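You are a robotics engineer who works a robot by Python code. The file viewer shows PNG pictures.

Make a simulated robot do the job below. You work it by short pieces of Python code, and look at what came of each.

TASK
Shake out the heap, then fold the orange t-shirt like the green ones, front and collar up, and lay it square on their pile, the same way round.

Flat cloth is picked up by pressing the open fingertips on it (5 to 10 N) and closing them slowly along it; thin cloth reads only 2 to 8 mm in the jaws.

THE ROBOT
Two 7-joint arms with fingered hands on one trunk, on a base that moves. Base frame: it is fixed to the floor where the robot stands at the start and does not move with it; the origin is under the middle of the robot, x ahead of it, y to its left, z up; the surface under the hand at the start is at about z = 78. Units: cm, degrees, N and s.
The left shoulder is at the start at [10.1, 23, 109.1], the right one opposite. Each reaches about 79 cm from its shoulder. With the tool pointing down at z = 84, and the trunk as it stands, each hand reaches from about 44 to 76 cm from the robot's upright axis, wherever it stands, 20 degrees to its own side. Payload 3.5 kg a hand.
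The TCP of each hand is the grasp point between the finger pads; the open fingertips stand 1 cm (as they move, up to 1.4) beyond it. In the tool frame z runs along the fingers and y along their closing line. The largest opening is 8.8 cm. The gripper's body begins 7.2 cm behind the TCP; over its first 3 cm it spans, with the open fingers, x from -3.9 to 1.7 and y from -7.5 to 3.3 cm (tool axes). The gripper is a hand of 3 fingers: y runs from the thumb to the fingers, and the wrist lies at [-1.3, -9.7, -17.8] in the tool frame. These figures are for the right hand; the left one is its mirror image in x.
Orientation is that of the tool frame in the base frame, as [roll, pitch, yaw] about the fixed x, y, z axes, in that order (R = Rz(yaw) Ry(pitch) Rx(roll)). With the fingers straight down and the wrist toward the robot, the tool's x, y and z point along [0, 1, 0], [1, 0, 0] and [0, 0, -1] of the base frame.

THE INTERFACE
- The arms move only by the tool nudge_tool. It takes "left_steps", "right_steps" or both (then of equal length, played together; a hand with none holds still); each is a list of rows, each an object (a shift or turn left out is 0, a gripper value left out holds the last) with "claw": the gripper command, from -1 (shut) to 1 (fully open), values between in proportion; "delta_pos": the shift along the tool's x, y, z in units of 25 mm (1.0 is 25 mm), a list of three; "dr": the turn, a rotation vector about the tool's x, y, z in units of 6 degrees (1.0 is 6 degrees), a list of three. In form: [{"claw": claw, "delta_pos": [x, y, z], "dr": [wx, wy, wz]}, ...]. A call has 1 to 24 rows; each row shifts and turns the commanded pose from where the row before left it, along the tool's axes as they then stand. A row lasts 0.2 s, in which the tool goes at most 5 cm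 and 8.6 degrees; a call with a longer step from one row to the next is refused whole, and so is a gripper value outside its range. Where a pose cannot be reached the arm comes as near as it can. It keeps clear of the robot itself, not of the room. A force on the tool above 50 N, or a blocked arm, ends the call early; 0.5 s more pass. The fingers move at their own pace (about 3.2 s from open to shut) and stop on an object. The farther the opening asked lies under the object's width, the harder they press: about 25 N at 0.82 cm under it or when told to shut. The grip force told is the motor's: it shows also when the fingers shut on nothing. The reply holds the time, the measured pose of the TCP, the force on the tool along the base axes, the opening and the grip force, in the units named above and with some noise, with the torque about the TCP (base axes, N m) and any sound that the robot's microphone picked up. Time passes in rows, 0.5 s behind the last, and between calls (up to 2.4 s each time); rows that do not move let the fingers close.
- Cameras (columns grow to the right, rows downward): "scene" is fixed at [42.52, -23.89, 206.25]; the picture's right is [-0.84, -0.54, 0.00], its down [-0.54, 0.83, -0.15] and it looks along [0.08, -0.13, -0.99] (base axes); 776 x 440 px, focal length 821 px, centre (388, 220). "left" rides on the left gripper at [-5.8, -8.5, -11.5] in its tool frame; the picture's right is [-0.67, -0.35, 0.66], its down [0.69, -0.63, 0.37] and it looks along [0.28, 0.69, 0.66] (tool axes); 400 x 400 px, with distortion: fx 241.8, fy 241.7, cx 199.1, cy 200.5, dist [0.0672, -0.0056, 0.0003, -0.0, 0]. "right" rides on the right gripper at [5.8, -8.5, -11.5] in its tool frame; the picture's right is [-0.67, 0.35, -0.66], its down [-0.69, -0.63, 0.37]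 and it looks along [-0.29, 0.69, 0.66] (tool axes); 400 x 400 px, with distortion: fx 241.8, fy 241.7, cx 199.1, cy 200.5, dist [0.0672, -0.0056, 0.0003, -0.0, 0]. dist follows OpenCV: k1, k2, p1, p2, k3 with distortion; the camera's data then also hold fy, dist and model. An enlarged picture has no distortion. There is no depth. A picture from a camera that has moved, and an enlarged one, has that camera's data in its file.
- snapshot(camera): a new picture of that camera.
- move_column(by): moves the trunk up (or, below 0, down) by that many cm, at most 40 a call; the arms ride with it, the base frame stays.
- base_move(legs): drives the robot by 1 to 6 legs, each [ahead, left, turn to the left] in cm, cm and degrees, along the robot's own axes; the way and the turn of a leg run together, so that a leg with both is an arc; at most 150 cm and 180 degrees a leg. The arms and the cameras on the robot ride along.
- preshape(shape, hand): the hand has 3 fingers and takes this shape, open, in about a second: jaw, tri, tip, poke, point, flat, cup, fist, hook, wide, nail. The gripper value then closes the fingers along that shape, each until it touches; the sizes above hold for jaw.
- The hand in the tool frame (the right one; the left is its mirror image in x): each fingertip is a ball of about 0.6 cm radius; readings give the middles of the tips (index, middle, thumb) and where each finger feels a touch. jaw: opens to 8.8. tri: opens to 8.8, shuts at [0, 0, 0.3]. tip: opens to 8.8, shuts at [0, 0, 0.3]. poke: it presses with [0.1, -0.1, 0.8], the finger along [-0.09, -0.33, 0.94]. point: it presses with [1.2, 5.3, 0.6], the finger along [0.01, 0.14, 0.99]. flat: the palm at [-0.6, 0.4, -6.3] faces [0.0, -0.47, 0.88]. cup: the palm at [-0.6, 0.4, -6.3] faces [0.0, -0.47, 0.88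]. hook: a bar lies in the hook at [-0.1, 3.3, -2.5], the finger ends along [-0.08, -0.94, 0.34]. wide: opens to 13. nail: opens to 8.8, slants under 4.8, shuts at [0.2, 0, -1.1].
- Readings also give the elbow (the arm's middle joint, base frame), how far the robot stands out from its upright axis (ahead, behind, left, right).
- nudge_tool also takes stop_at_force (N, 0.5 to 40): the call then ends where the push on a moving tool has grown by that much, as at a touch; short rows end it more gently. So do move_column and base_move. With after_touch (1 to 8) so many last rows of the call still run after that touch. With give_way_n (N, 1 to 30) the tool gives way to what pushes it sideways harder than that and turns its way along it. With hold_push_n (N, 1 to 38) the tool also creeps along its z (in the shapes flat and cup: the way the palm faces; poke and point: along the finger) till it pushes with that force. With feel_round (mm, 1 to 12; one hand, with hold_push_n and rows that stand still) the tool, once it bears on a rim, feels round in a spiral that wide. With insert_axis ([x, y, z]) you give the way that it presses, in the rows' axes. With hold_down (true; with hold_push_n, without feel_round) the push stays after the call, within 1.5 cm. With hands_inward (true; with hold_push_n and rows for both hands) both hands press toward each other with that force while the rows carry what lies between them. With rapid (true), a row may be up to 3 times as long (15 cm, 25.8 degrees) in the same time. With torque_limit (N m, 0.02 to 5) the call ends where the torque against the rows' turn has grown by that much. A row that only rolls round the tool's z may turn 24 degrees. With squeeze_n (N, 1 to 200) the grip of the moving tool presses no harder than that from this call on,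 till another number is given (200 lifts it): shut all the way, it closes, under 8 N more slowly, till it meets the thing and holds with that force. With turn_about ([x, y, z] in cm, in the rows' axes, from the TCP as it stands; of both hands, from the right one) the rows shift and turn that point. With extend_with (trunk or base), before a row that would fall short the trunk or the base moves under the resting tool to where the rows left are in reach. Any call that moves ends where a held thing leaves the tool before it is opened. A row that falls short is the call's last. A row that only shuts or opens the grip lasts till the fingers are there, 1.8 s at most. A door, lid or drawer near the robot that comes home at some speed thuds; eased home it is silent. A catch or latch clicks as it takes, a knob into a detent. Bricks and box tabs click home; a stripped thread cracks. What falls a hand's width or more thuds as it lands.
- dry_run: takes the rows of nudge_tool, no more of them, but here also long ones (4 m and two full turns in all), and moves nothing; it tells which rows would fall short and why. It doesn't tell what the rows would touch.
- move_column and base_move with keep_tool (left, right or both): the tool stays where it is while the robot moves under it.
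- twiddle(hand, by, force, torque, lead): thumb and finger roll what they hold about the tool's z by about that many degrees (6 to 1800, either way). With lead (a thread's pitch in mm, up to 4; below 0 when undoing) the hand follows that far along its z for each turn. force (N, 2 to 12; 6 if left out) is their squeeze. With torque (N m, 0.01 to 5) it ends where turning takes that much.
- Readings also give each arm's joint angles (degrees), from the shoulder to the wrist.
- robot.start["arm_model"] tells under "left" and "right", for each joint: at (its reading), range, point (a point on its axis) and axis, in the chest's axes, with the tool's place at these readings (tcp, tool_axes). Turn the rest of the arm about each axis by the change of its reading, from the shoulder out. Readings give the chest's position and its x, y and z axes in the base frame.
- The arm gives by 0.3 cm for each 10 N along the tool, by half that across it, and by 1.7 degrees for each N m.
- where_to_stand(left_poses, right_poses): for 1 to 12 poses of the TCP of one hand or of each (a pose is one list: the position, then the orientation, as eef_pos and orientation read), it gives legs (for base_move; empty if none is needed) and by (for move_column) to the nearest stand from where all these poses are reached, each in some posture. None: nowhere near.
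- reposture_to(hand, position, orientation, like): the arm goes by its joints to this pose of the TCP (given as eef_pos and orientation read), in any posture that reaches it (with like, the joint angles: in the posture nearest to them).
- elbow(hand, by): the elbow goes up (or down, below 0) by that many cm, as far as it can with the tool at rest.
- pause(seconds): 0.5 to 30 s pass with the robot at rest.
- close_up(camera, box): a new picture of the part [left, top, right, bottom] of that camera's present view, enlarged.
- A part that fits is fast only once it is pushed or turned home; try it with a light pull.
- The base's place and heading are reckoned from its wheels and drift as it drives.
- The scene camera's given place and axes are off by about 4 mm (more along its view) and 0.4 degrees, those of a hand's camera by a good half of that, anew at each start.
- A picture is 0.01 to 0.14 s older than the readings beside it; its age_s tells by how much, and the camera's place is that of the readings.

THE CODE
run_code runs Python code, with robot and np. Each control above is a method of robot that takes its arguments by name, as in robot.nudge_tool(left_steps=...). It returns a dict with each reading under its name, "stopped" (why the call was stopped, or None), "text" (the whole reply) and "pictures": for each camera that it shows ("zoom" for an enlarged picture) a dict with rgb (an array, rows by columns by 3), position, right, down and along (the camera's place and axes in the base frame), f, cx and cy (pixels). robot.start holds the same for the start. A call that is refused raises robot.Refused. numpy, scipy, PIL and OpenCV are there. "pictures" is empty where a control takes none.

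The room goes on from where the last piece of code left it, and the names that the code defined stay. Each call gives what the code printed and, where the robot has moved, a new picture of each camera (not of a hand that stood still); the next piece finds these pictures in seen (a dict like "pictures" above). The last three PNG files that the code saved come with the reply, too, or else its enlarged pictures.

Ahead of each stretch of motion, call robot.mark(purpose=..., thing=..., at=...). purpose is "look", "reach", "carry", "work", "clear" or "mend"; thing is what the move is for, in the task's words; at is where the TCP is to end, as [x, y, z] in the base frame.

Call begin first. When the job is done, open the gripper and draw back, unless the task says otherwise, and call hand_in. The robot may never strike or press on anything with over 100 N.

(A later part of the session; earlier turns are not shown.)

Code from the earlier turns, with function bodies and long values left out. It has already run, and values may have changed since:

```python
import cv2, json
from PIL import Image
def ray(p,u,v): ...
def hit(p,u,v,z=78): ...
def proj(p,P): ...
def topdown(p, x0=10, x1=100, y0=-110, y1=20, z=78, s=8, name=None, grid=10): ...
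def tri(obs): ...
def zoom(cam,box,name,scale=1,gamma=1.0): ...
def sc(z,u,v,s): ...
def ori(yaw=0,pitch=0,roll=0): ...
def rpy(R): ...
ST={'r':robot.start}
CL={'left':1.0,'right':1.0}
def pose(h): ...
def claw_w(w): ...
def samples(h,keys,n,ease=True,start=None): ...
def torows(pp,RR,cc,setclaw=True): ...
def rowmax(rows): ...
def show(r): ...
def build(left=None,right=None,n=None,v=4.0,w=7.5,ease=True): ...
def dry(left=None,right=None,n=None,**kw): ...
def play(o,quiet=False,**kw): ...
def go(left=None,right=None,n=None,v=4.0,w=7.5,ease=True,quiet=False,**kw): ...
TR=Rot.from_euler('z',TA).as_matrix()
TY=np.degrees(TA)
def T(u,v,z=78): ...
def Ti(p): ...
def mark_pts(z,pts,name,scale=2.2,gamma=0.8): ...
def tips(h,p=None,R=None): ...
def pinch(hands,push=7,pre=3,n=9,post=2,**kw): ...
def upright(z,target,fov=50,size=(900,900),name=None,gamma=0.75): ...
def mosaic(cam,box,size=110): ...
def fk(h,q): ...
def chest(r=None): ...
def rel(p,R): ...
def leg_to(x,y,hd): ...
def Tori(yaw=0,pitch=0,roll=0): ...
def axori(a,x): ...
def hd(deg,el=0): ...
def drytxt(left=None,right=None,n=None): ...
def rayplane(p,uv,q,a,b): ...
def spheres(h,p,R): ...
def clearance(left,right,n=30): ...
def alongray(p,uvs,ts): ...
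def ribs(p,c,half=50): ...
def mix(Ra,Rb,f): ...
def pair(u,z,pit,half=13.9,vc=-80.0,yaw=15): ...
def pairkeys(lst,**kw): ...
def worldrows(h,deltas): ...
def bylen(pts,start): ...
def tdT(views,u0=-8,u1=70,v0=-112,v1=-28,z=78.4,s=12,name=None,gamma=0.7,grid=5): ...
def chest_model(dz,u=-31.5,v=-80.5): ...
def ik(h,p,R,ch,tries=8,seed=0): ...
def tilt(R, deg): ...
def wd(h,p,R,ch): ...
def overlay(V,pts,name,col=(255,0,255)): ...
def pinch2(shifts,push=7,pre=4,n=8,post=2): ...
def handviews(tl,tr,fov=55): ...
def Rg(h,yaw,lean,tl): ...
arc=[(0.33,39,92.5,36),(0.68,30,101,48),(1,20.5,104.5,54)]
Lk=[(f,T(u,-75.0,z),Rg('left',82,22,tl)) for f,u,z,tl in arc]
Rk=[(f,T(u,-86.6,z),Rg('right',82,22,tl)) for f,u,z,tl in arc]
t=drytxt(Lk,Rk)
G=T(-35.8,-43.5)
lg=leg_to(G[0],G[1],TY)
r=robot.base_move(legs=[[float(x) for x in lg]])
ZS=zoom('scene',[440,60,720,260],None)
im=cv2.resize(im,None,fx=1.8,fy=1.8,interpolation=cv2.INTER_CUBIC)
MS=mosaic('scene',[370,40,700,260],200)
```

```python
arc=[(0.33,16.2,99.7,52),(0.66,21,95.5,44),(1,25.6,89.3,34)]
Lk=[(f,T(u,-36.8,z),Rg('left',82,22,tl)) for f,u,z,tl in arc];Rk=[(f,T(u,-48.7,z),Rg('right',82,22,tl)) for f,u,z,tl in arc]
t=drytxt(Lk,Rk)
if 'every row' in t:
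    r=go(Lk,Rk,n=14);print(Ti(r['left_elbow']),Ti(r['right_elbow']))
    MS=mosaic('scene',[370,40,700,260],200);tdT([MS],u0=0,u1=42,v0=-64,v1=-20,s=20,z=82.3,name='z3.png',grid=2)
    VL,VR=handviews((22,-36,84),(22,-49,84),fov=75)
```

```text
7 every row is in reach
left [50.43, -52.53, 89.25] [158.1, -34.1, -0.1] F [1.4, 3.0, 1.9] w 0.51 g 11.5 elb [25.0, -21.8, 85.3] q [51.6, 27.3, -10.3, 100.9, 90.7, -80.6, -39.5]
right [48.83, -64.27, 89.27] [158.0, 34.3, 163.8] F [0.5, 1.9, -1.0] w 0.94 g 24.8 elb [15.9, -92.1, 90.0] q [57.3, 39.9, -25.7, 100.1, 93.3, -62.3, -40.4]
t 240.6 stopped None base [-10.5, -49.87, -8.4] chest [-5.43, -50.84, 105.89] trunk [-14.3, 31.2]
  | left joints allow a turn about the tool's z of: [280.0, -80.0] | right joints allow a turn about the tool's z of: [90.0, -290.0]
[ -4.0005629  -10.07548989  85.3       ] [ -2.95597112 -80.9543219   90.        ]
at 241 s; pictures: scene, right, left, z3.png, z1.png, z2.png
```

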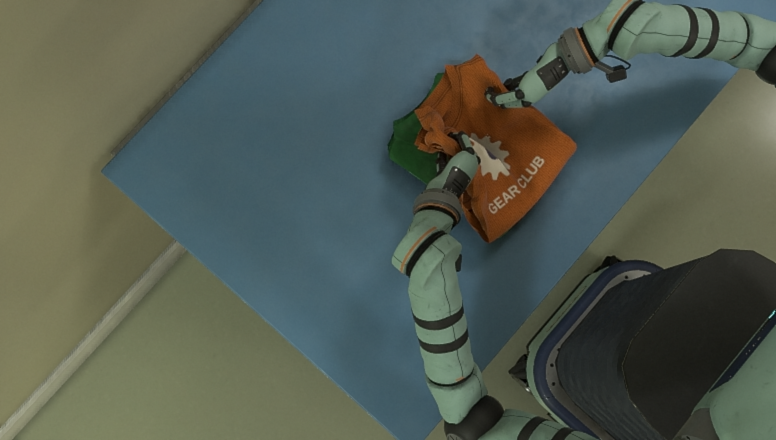

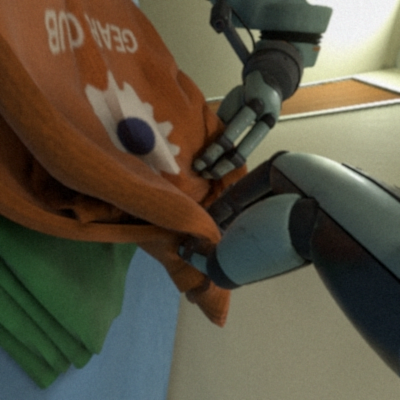

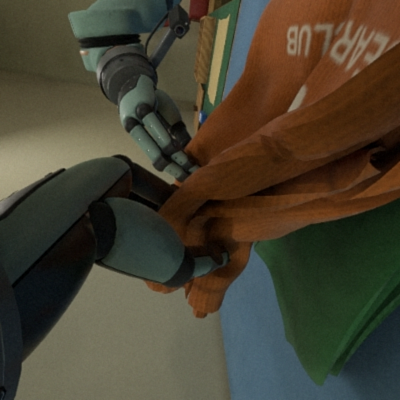

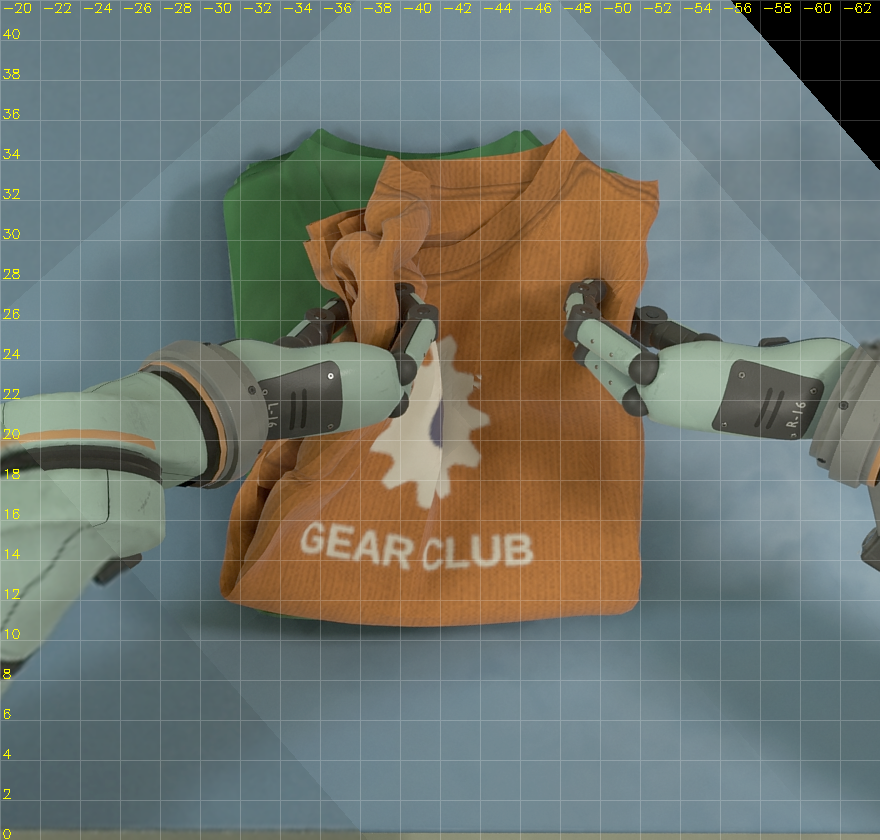

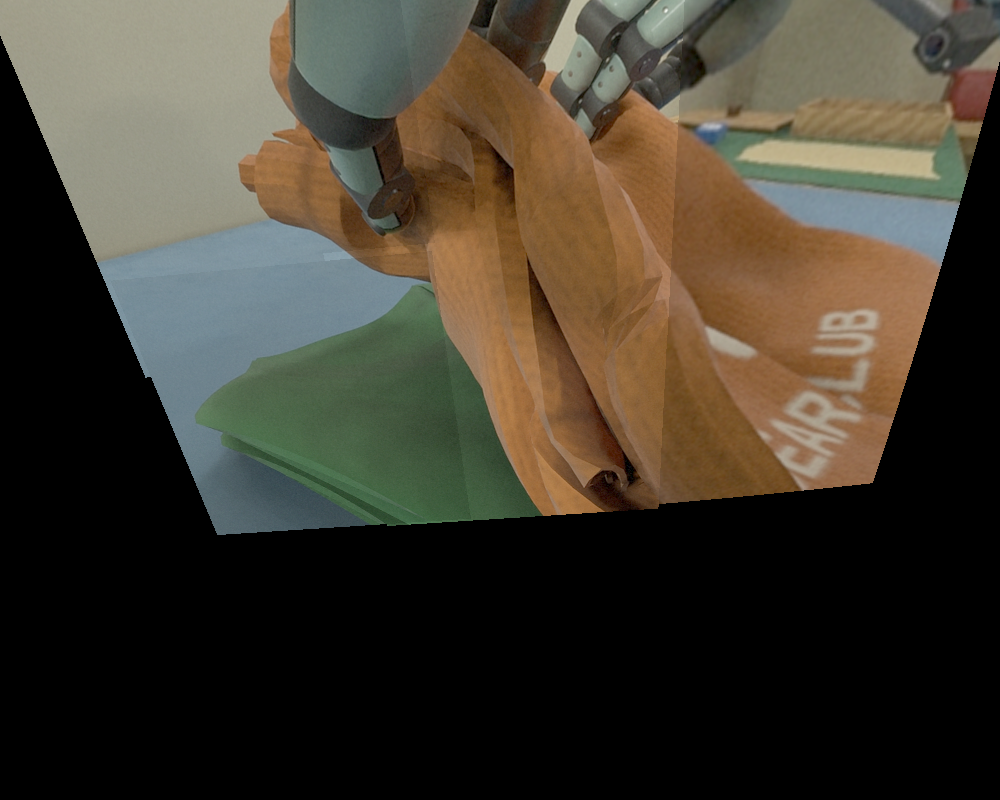

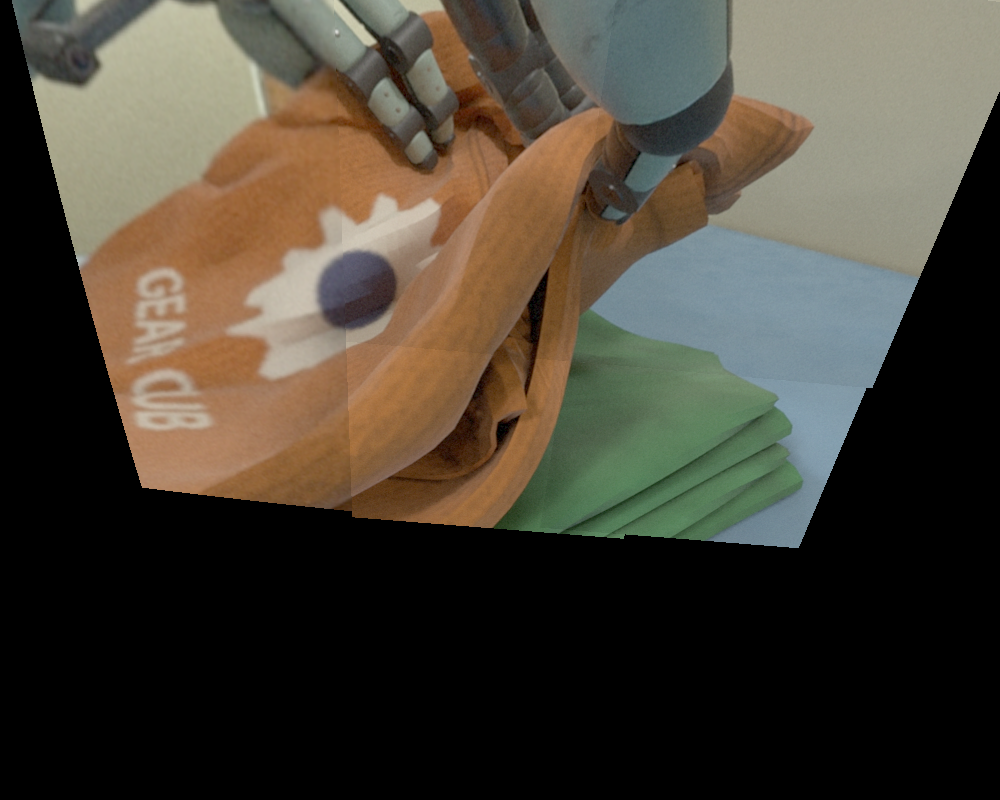

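```python
print(ST['r']['text'])
MS=mosaic('scene',[370,40,700,260],200)
tdT([MS],u0=0,u1=42,v0=-64,v1=-20,s=20,z=82.3,name='z3.png',grid=2)
```

```text
clock: 240.6
left_eef_pos: [50.43, -52.53, 89.25]
left_orientation: [158.1, -34.1, -0.1]
left_ft_force: [1.4, 3.0, 1.9]
left_wrist_torque: [-0.21, 0.19, -0.41]
left_width: 0.51
left_gripper_force: 11.5
left_shape: jaw
left_fingertips: [[-0.48, 1.02, 0.36], [0.96, 0.86, 0.27], [-0.3, -0.81, 0.17]]
left_joint angles: [51.6, 27.3, -10.3, 100.9, 90.7, -80.6, -39.5]
left_elbow: [25.0, -21.8, 85.3]
right_eef_pos: [48.83, -64.27, 89.27]
right_orientation: [158.0, 34.3, 163.8]
right_ft_force: [0.5, 1.9, -1.0]
right_wrist_torque: [0.05, 0.11, -0.09]
right_width: 0.94
right_gripper_force: 24.8
right_shape: jaw
right_fingertips: [[0.14, 1.12, 0.23], [-0.85, 1.06, 0.34], [0.08, -0.17, -0.13]]
right_joint angles: [57.3, 39.9, -25.7, 100.1, 93.3, -62.3, -40.4]
right_elbow: [15.9, -92.1, 90.0]
left joints allow a turn about the tool's z of: [280.0, -80.0]
right joints allow a turn about the tool's z of: [90.0, -290.0]
trunk travel left (down, up): [-14.3, 31.2]
robot x, y, heading: [-10.5, -49.87, -8.4]
stands out: [62.0, 25.0, 40.0, 45.0]
chest position: [-5.43, -50.84, 105.89]
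chest axes: [[0.9557, -0.1431, -0.2572], [0.1481, 0.989, 0.0001], [0.2543, -0.0382, 0.9664]]
at 241 s; pictures: z3.png
```

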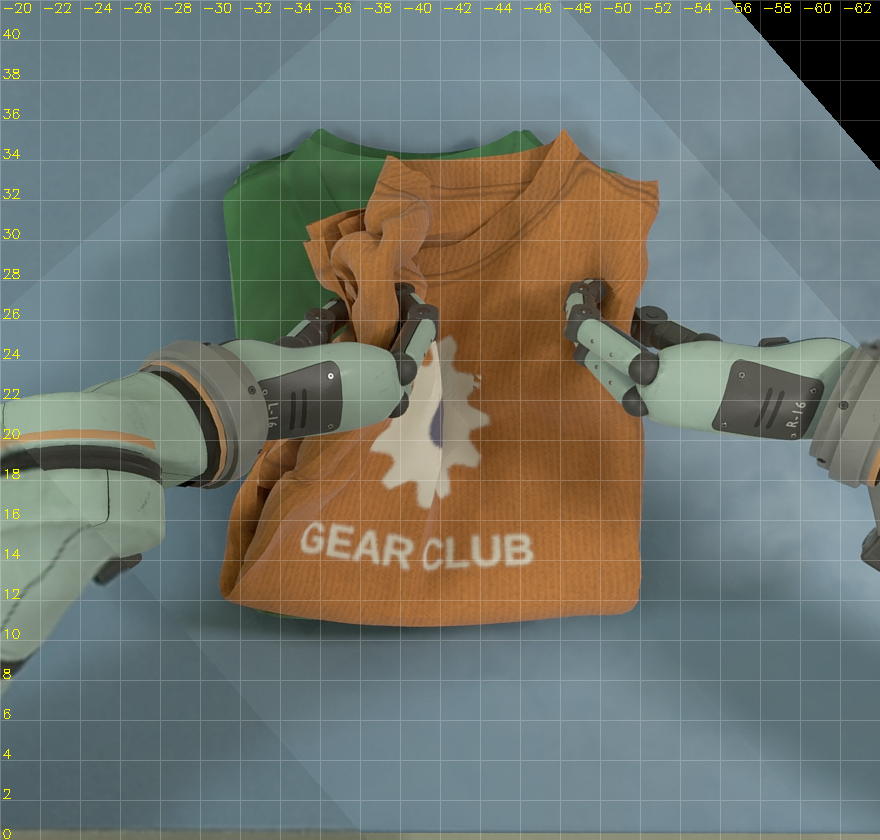

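```python
a,b=handviews((26,-38,86),(26,-48,86),fov=70)
for h in ('left','right'):
    print(h,[Ti(t).round(1) for t in tips(h)])
```

```text
left [array([ 25.3, -38. ,  89. ]), array([ 26.4, -37.6,  89.8]), array([ 25.5, -36.2,  88.7])]
right [array([ 25.6, -47.6,  89.4]), array([ 26.5, -47.7,  89.8]), array([ 25.5, -48.9,  89.3])]
at 241 s; pictures: z1.png, z2.png
```

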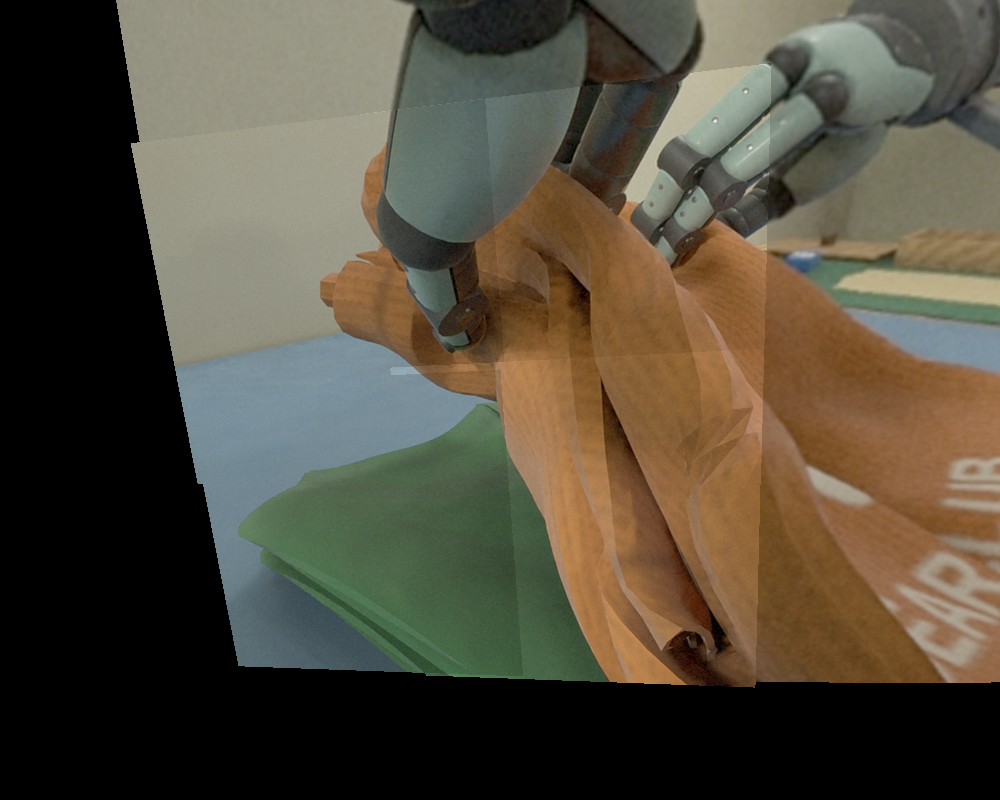

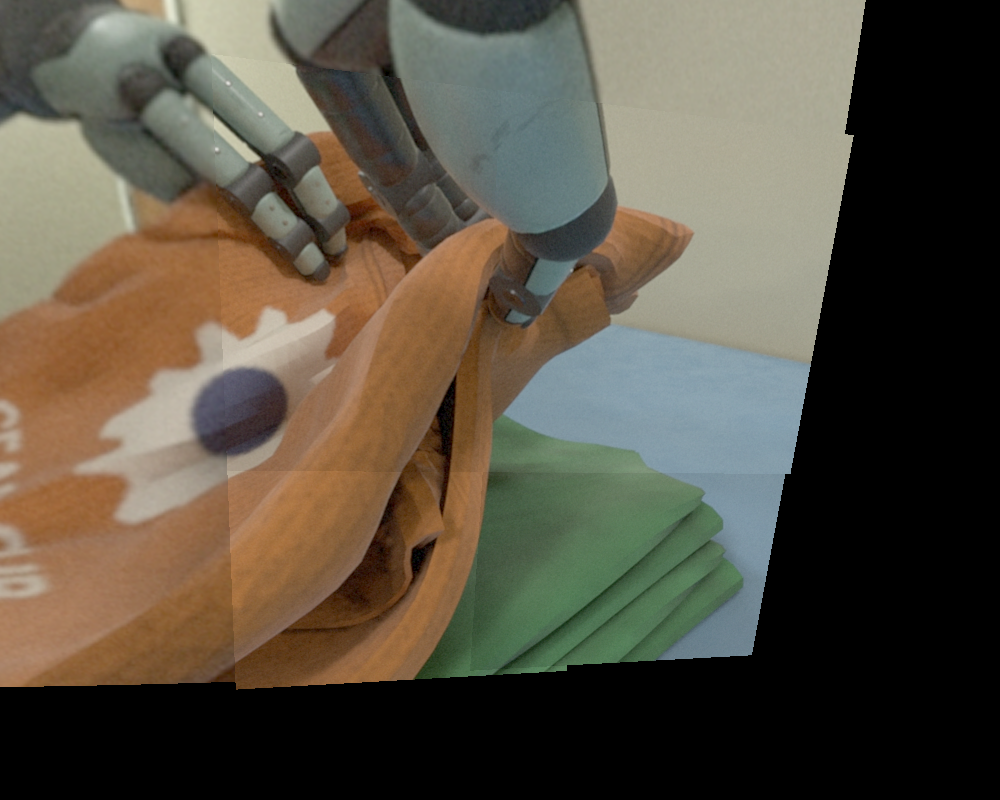

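```python
Lk=[(0.55,T(27.9,-36.5,85.6),Rg('left',82,22,28),None),(1,T(28.7,-36.2,83.0),Rg('left',82,22,24),None)]
Rk=[(0.55,T(27.9,-49.0,85.6),Rg('right',82,22,28),None),(1,T(28.7,-49.3,82.8),Rg('right',82,22,24),None)]
t=drytxt(Lk,Rk); print(t[:400])
for h in ('left','right'):
    R=Rg(h,82,22,24); print(h,(TR.T@R).round(2))
if 'every row' in t:
    robot.mark(purpose='carry',thing='orange t-shirt',at=[float(x) for x in T(28.7,-42.7,83)])
    r=go(Lk,Rk,n=9)
    MS=mosaic('scene',[370,40,700,260],200)
    tdT([MS],u0=0,u1=42,v0=-64,v1=-20,s=20,z=83,name='z3.png',grid=2)
    a,b=handviews((28,-37,83),(28,-48,83),fov=70)
    for h in ('left','right'):
        print(h,[Ti(t).round(1) for t in tips(h)])
```

```text
3 every row is in reach
every row is in reach
left [[ 0.9  -0.02  0.43]
 [ 0.13 -0.94 -0.32]
 [ 0.41  0.34 -0.85]]
right [[-0.9  -0.02  0.43]
 [ 0.13  0.94  0.32]
 [-0.41  0.34 -0.85]]
left [53.53, -52.33, 83.45] [157.7, -23.9, -0.4] F [-1.7, 1.9, 9.2] w 0.47 g 24.0 elb [25.9, -23.5, 85.9] q [54.4, 25.1, -10.8, 82.4, 97.8, -80.5, -47.6]
right [51.56, -65.23, 83.28] [157.5, 23.8, 163.7] F [-2.0, 0.0, 9.8] w 0.94 g 24.7 elb [17.2, -89.7, 89.2] q [58.8, 34.8, -26.8, 82.0, 104.0, -64.6, -50.3]
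t 243.0 stopped None base [-10.5, -49.87, -8.4] chest [-5.72, -50.79, 105.93] trunk [-14.3, 31.2]
  | left joints allow a turn about the tool's z of: [200.0, -90.0] | right joints allow a turn about the tool's z of: [110.0, -200.0]
left [array([ 28.3, -37.6,  83.4]), array([ 29.6, -37. ,  83.9]), array([ 28.6, -35.6,  83. ])]
right [array([ 28.4, -48.1,  83.4]), array([ 29.4, -48.3,  83.7]), array([ 28.4, -49.5,  83.3])]
at 245 s; pictures: scene, right, left, z3.png, z1.png, z2.png
```

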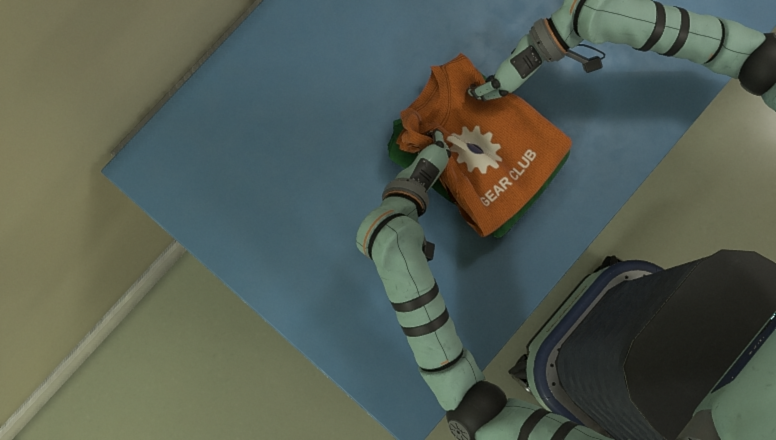

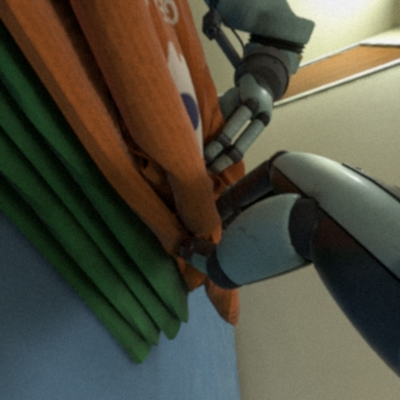

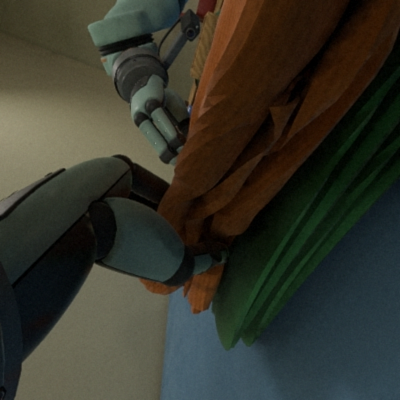

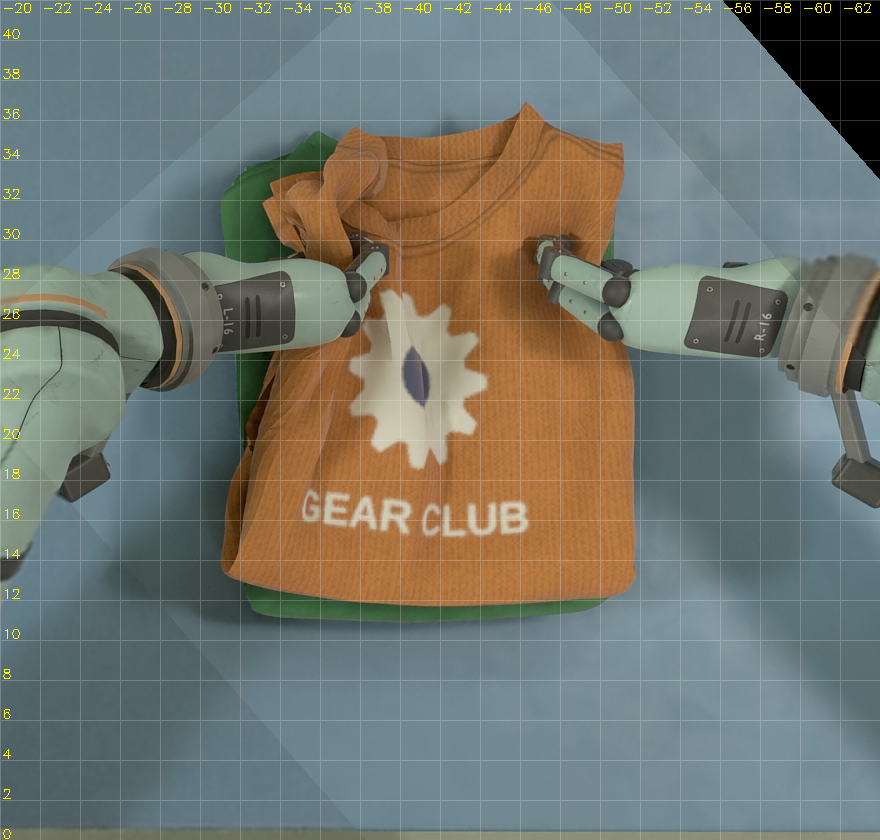

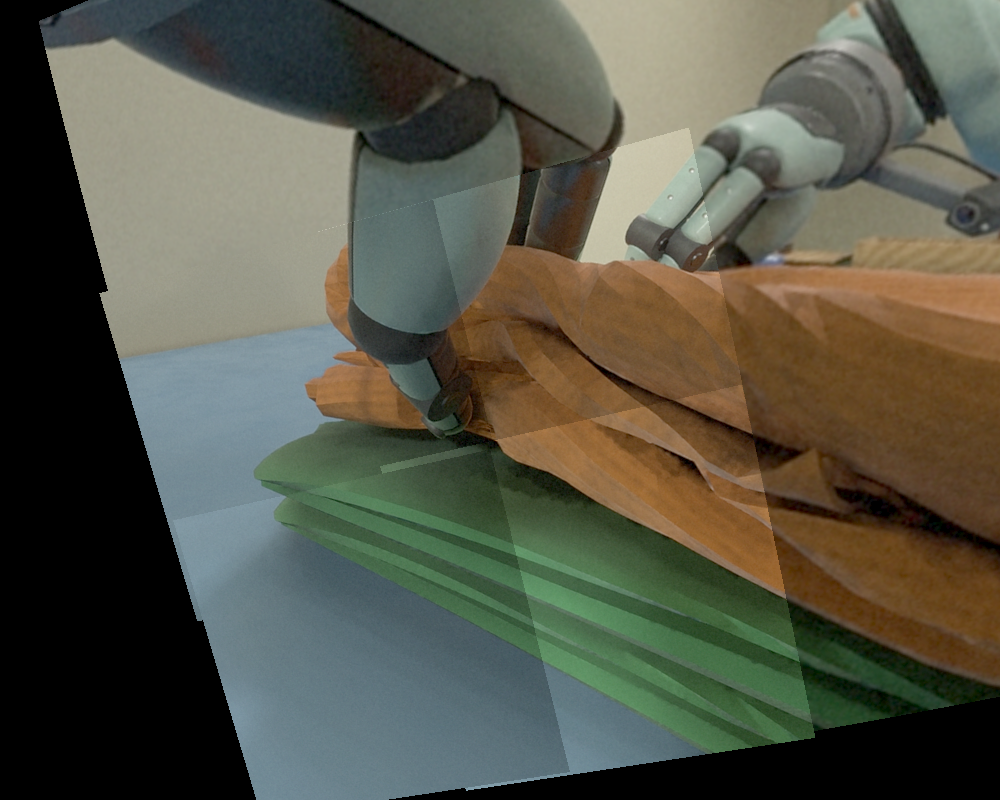

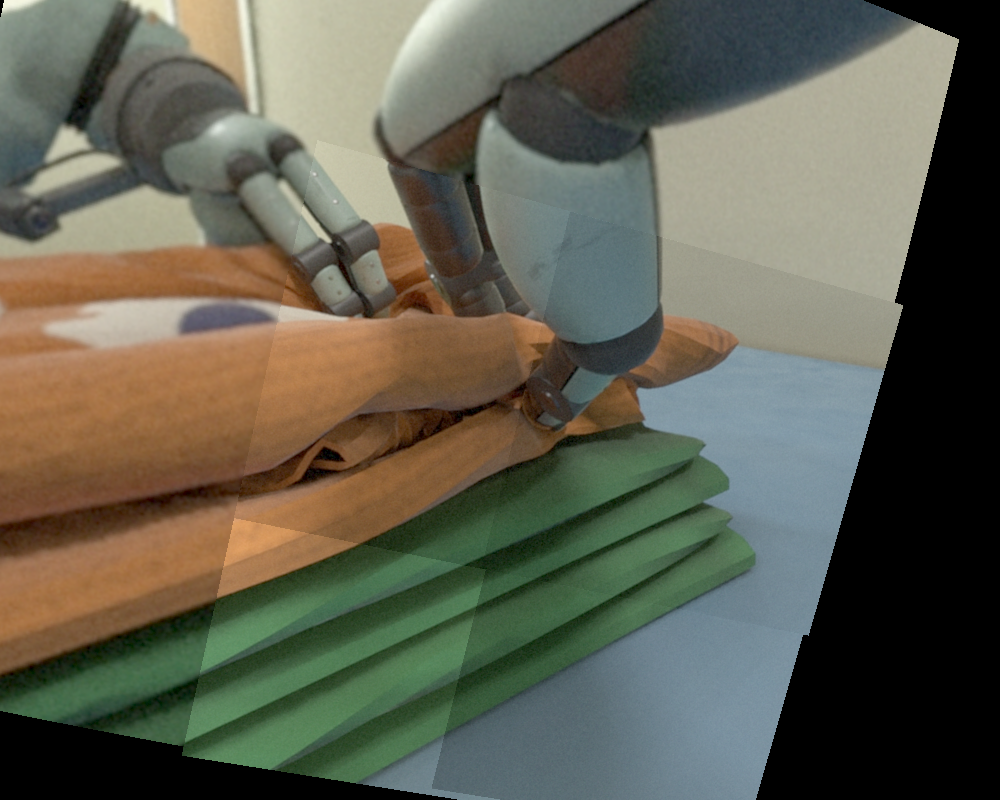

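```python
print(Ti(pose('left')[0]),Ti(pose('right')[0]),CL)
robot.mark(purpose='work',thing='orange t-shirt (let its left side down flat)',at=[float(x) for x in T(28.3,-34.3,83.6)])
Lk=[(1,T(28.3,-34.3,83.6),Rg('left',82,22,24),claw_w(4.4))]
Rk=[(1,T(28.2,-49.3,83.3),Rg('right',82,22,24),None)]
o=build(Lk,Rk,n=8)
r=play(o)
MS=mosaic('scene',[370,40,700,260],200)
tdT([MS],u0=0,u1=42,v0=-64,v1=-20,s=20,z=83.5,name='z3.png',grid=2)
a,b=handviews((28,-37,83),(28,-48,83),fov=70)
for h in ('left','right'):
    print(h,[Ti(t).round(1) for t in tips(h)])
```

```text
[ 28.60133993 -36.21277612  83.45      ] [ 28.495949   -49.26190608  83.28      ] {'left': -1.0, 'right': -1.0}
left [53.58, -50.41, 83.22] [158.2, -24.3, -0.1] F [-1.0, 3.5, 2.3] w 4.41 g 0.1 elb [25.3, -22.4, 85.5] q [52.7, 26.5, -9.2, 84.4, 98.6, -82.0, -47.4]
right [51.42, -65.19, 83.23] [158.0, 24.0, 163.7] F [1.8, -0.8, 9.0] w 0.9 g 25.1 elb [17.0, -89.9, 89.2] q [58.6, 35.4, -27.1, 83.5, 102.9, -64.3, -48.8]
t 247.4 stopped None base [-10.5, -49.87, -8.4] chest [-5.51, -50.79, 105.84] trunk [-14.3, 31.2]
  | left joints allow a turn about the tool's z of: [200.0, -90.0] | right joints allow a turn about the tool's z of: [110.0, -200.0]
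left [array([ 28. , -37.1,  83.7]), array([ 29.3, -36.9,  84.3]), array([ 28.5, -31.7,  82.1])]
right [array([ 28.3, -48.1,  83.4]), array([ 29.3, -48.4,  83.6]), array([ 28.3, -49.4,  83.1])]
at 247 s; pictures: scene, left, z3.png, z1.png, z2.png
```

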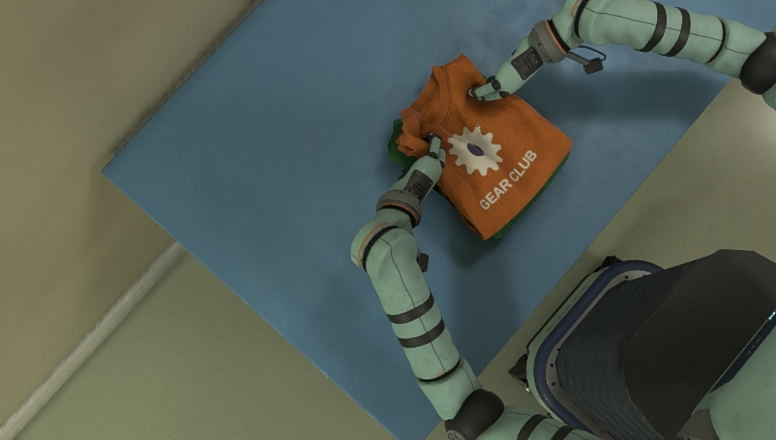

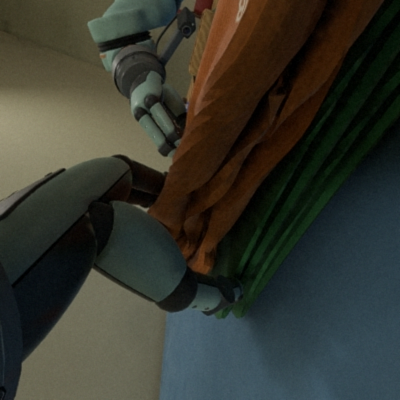

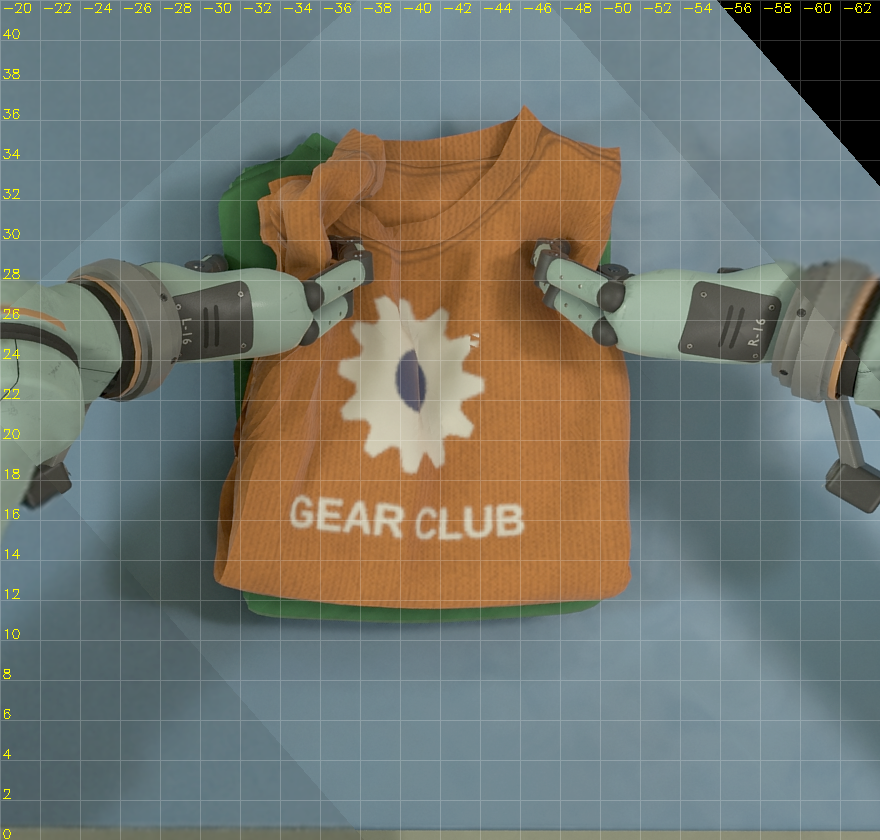

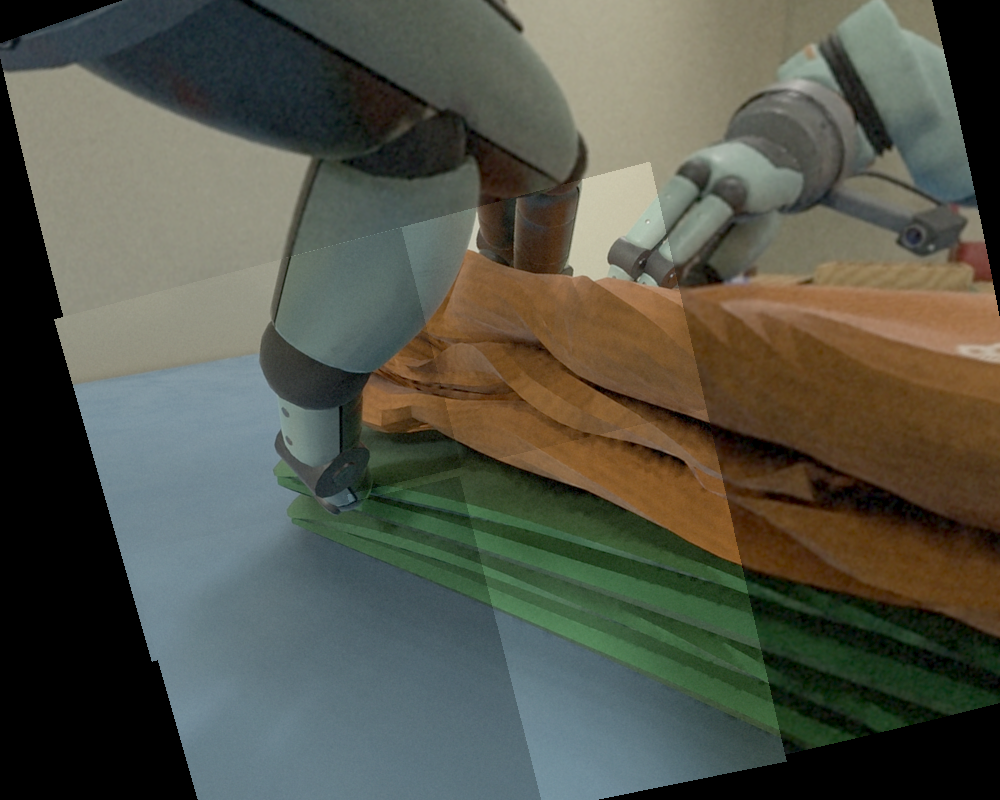

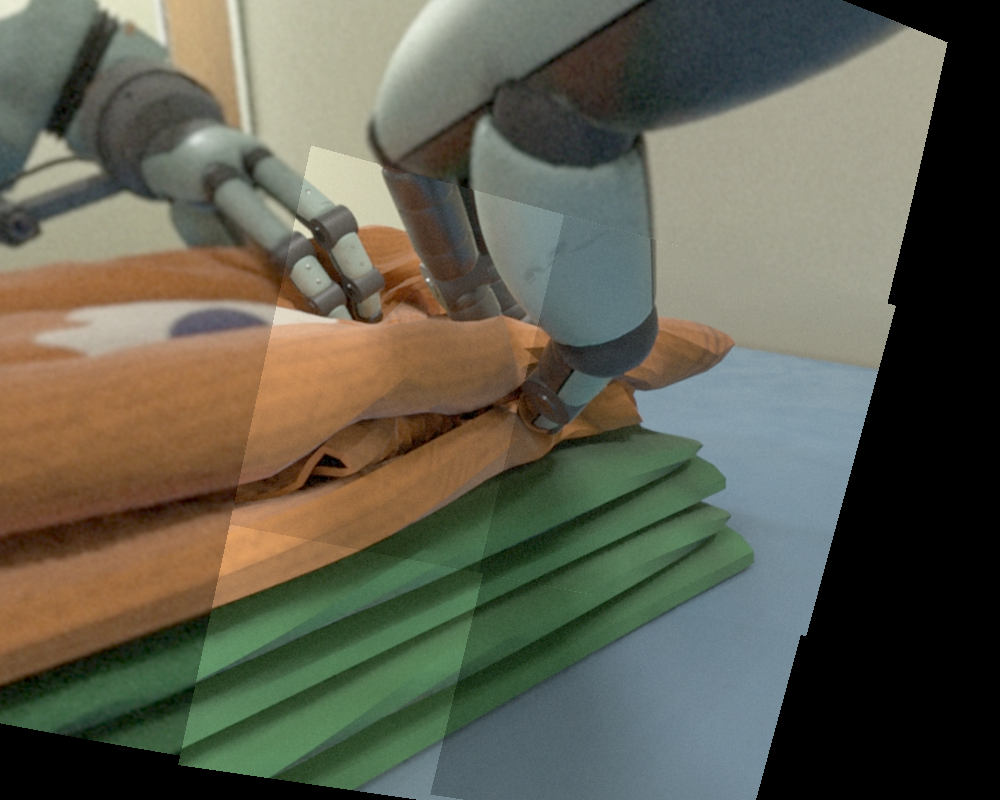

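```python
z=robot.close_up(camera='scene',box=[370,90,470,170])['pictures']['zoom']
tdT([z],u0=22,u1=40,v0=-46,v1=-28,s=50,z=84.5,name='z3.png',grid=1,gamma=0.65)
print(Ti(z['position']))
MR2=mosaic('right',[120,100,300,300],70)
upright(MR2,T(31,-37,85),fov=30,size=(1000,800),gamma=0.6,name='z2.png');
```

```text
[ 13.63825988  -9.63910615 206.25      ]
at 247 s; pictures: z3.png, z2.png
```

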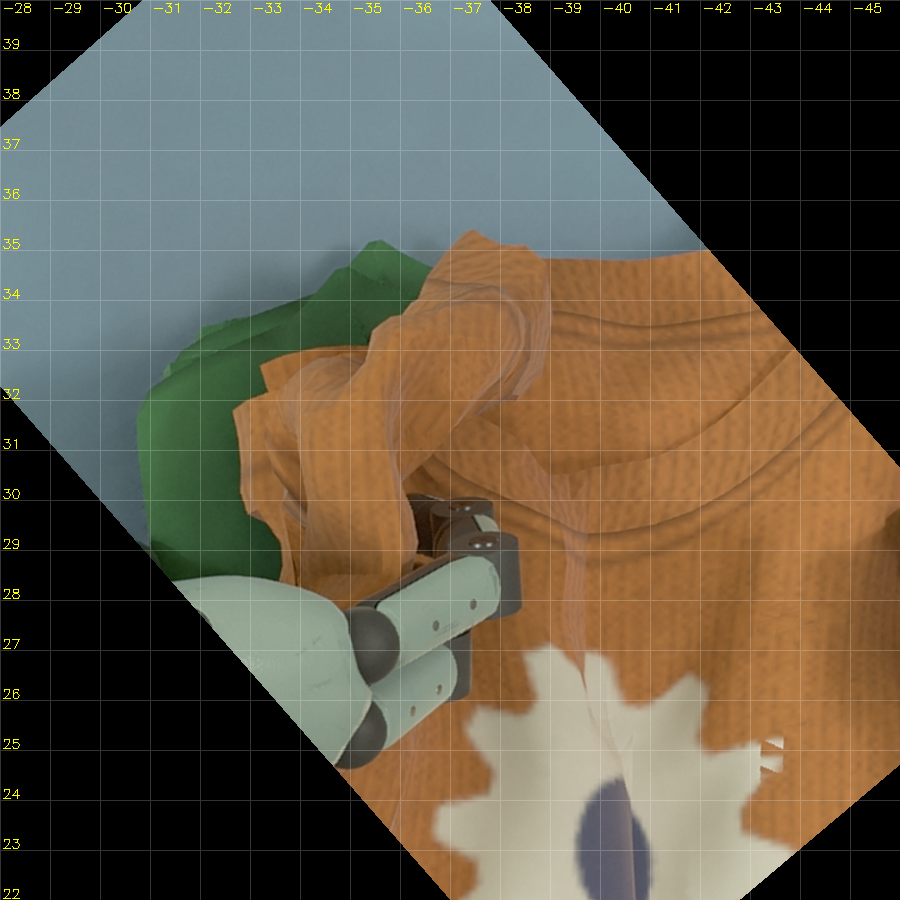

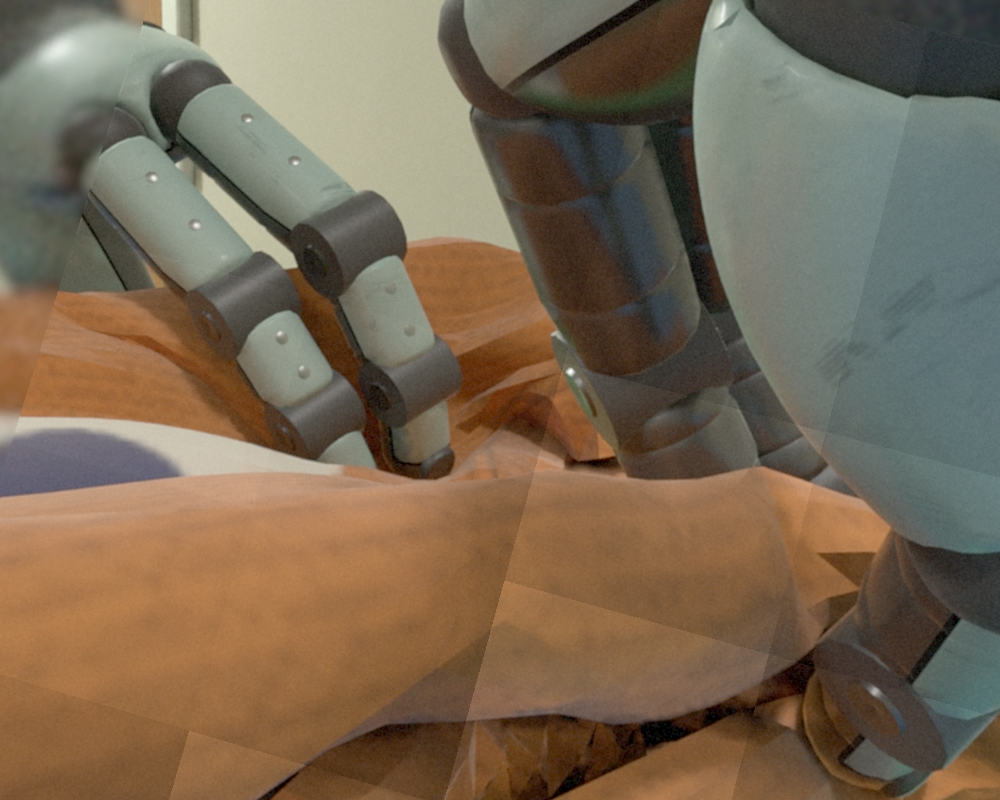

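```python
robot.mark(purpose='work',thing='orange t-shirt (smooth the left shoulder outward)',at=[float(x) for x in T(29.3,-30.6,83.2)])
Lk=[(1,T(29.3,-30.6,83.25),Rg('left',82,22,24),claw_w(4.8))]
r=go(Lk,None,n=8)
MS=mosaic('scene',[370,40,700,260],200)
tdT([MS],u0=0,u1=42,v0=-64,v1=-20,s=20,z=84,name='z3.png',grid=2)
a,b=handviews((28,-37,83),(28,-44,84),fov=60)
for h in ('left','right'):
    print(h,[Ti(t).round(1) for t in tips(h)])
```

```text
left [55.07, -46.97, 83.22] [158.2, -23.8, -0.2] F [-3.4, 0.8, 1.8] w 4.88 g 0.0 elb [25.7, -20.9, 86.4] q [53.1, 29.6, -6.9, 80.3, 104.3, -84.7, -51.0]
right [51.52, -65.28, 83.43] [157.7, 24.0, 163.3] F [4.3, -0.1, 13.5] w 0.82 g 25.3 elb [17.1, -90.0, 89.2] q [58.6, 35.4, -27.0, 83.5, 103.1, -64.2, -48.8]
t 249.5 stopped None base [-10.49, -49.87, -8.4] chest [-5.5, -50.81, 105.86] trunk [-14.3, 31.2]
  | left joints allow a turn about the tool's z of: [190.0, -110.0]
left [array([ 29. , -33.7,  83.7]), array([ 30.4, -33.4,  84.4]), array([ 29.5, -28. ,  82. ])]
right [array([ 28.1, -48.1,  83.3]), array([ 29.3, -48.4,  83.8]), array([ 28.2, -49.5,  83.3])]
at 251 s; pictures: scene, left, z3.png, z1.png, z2.png
```

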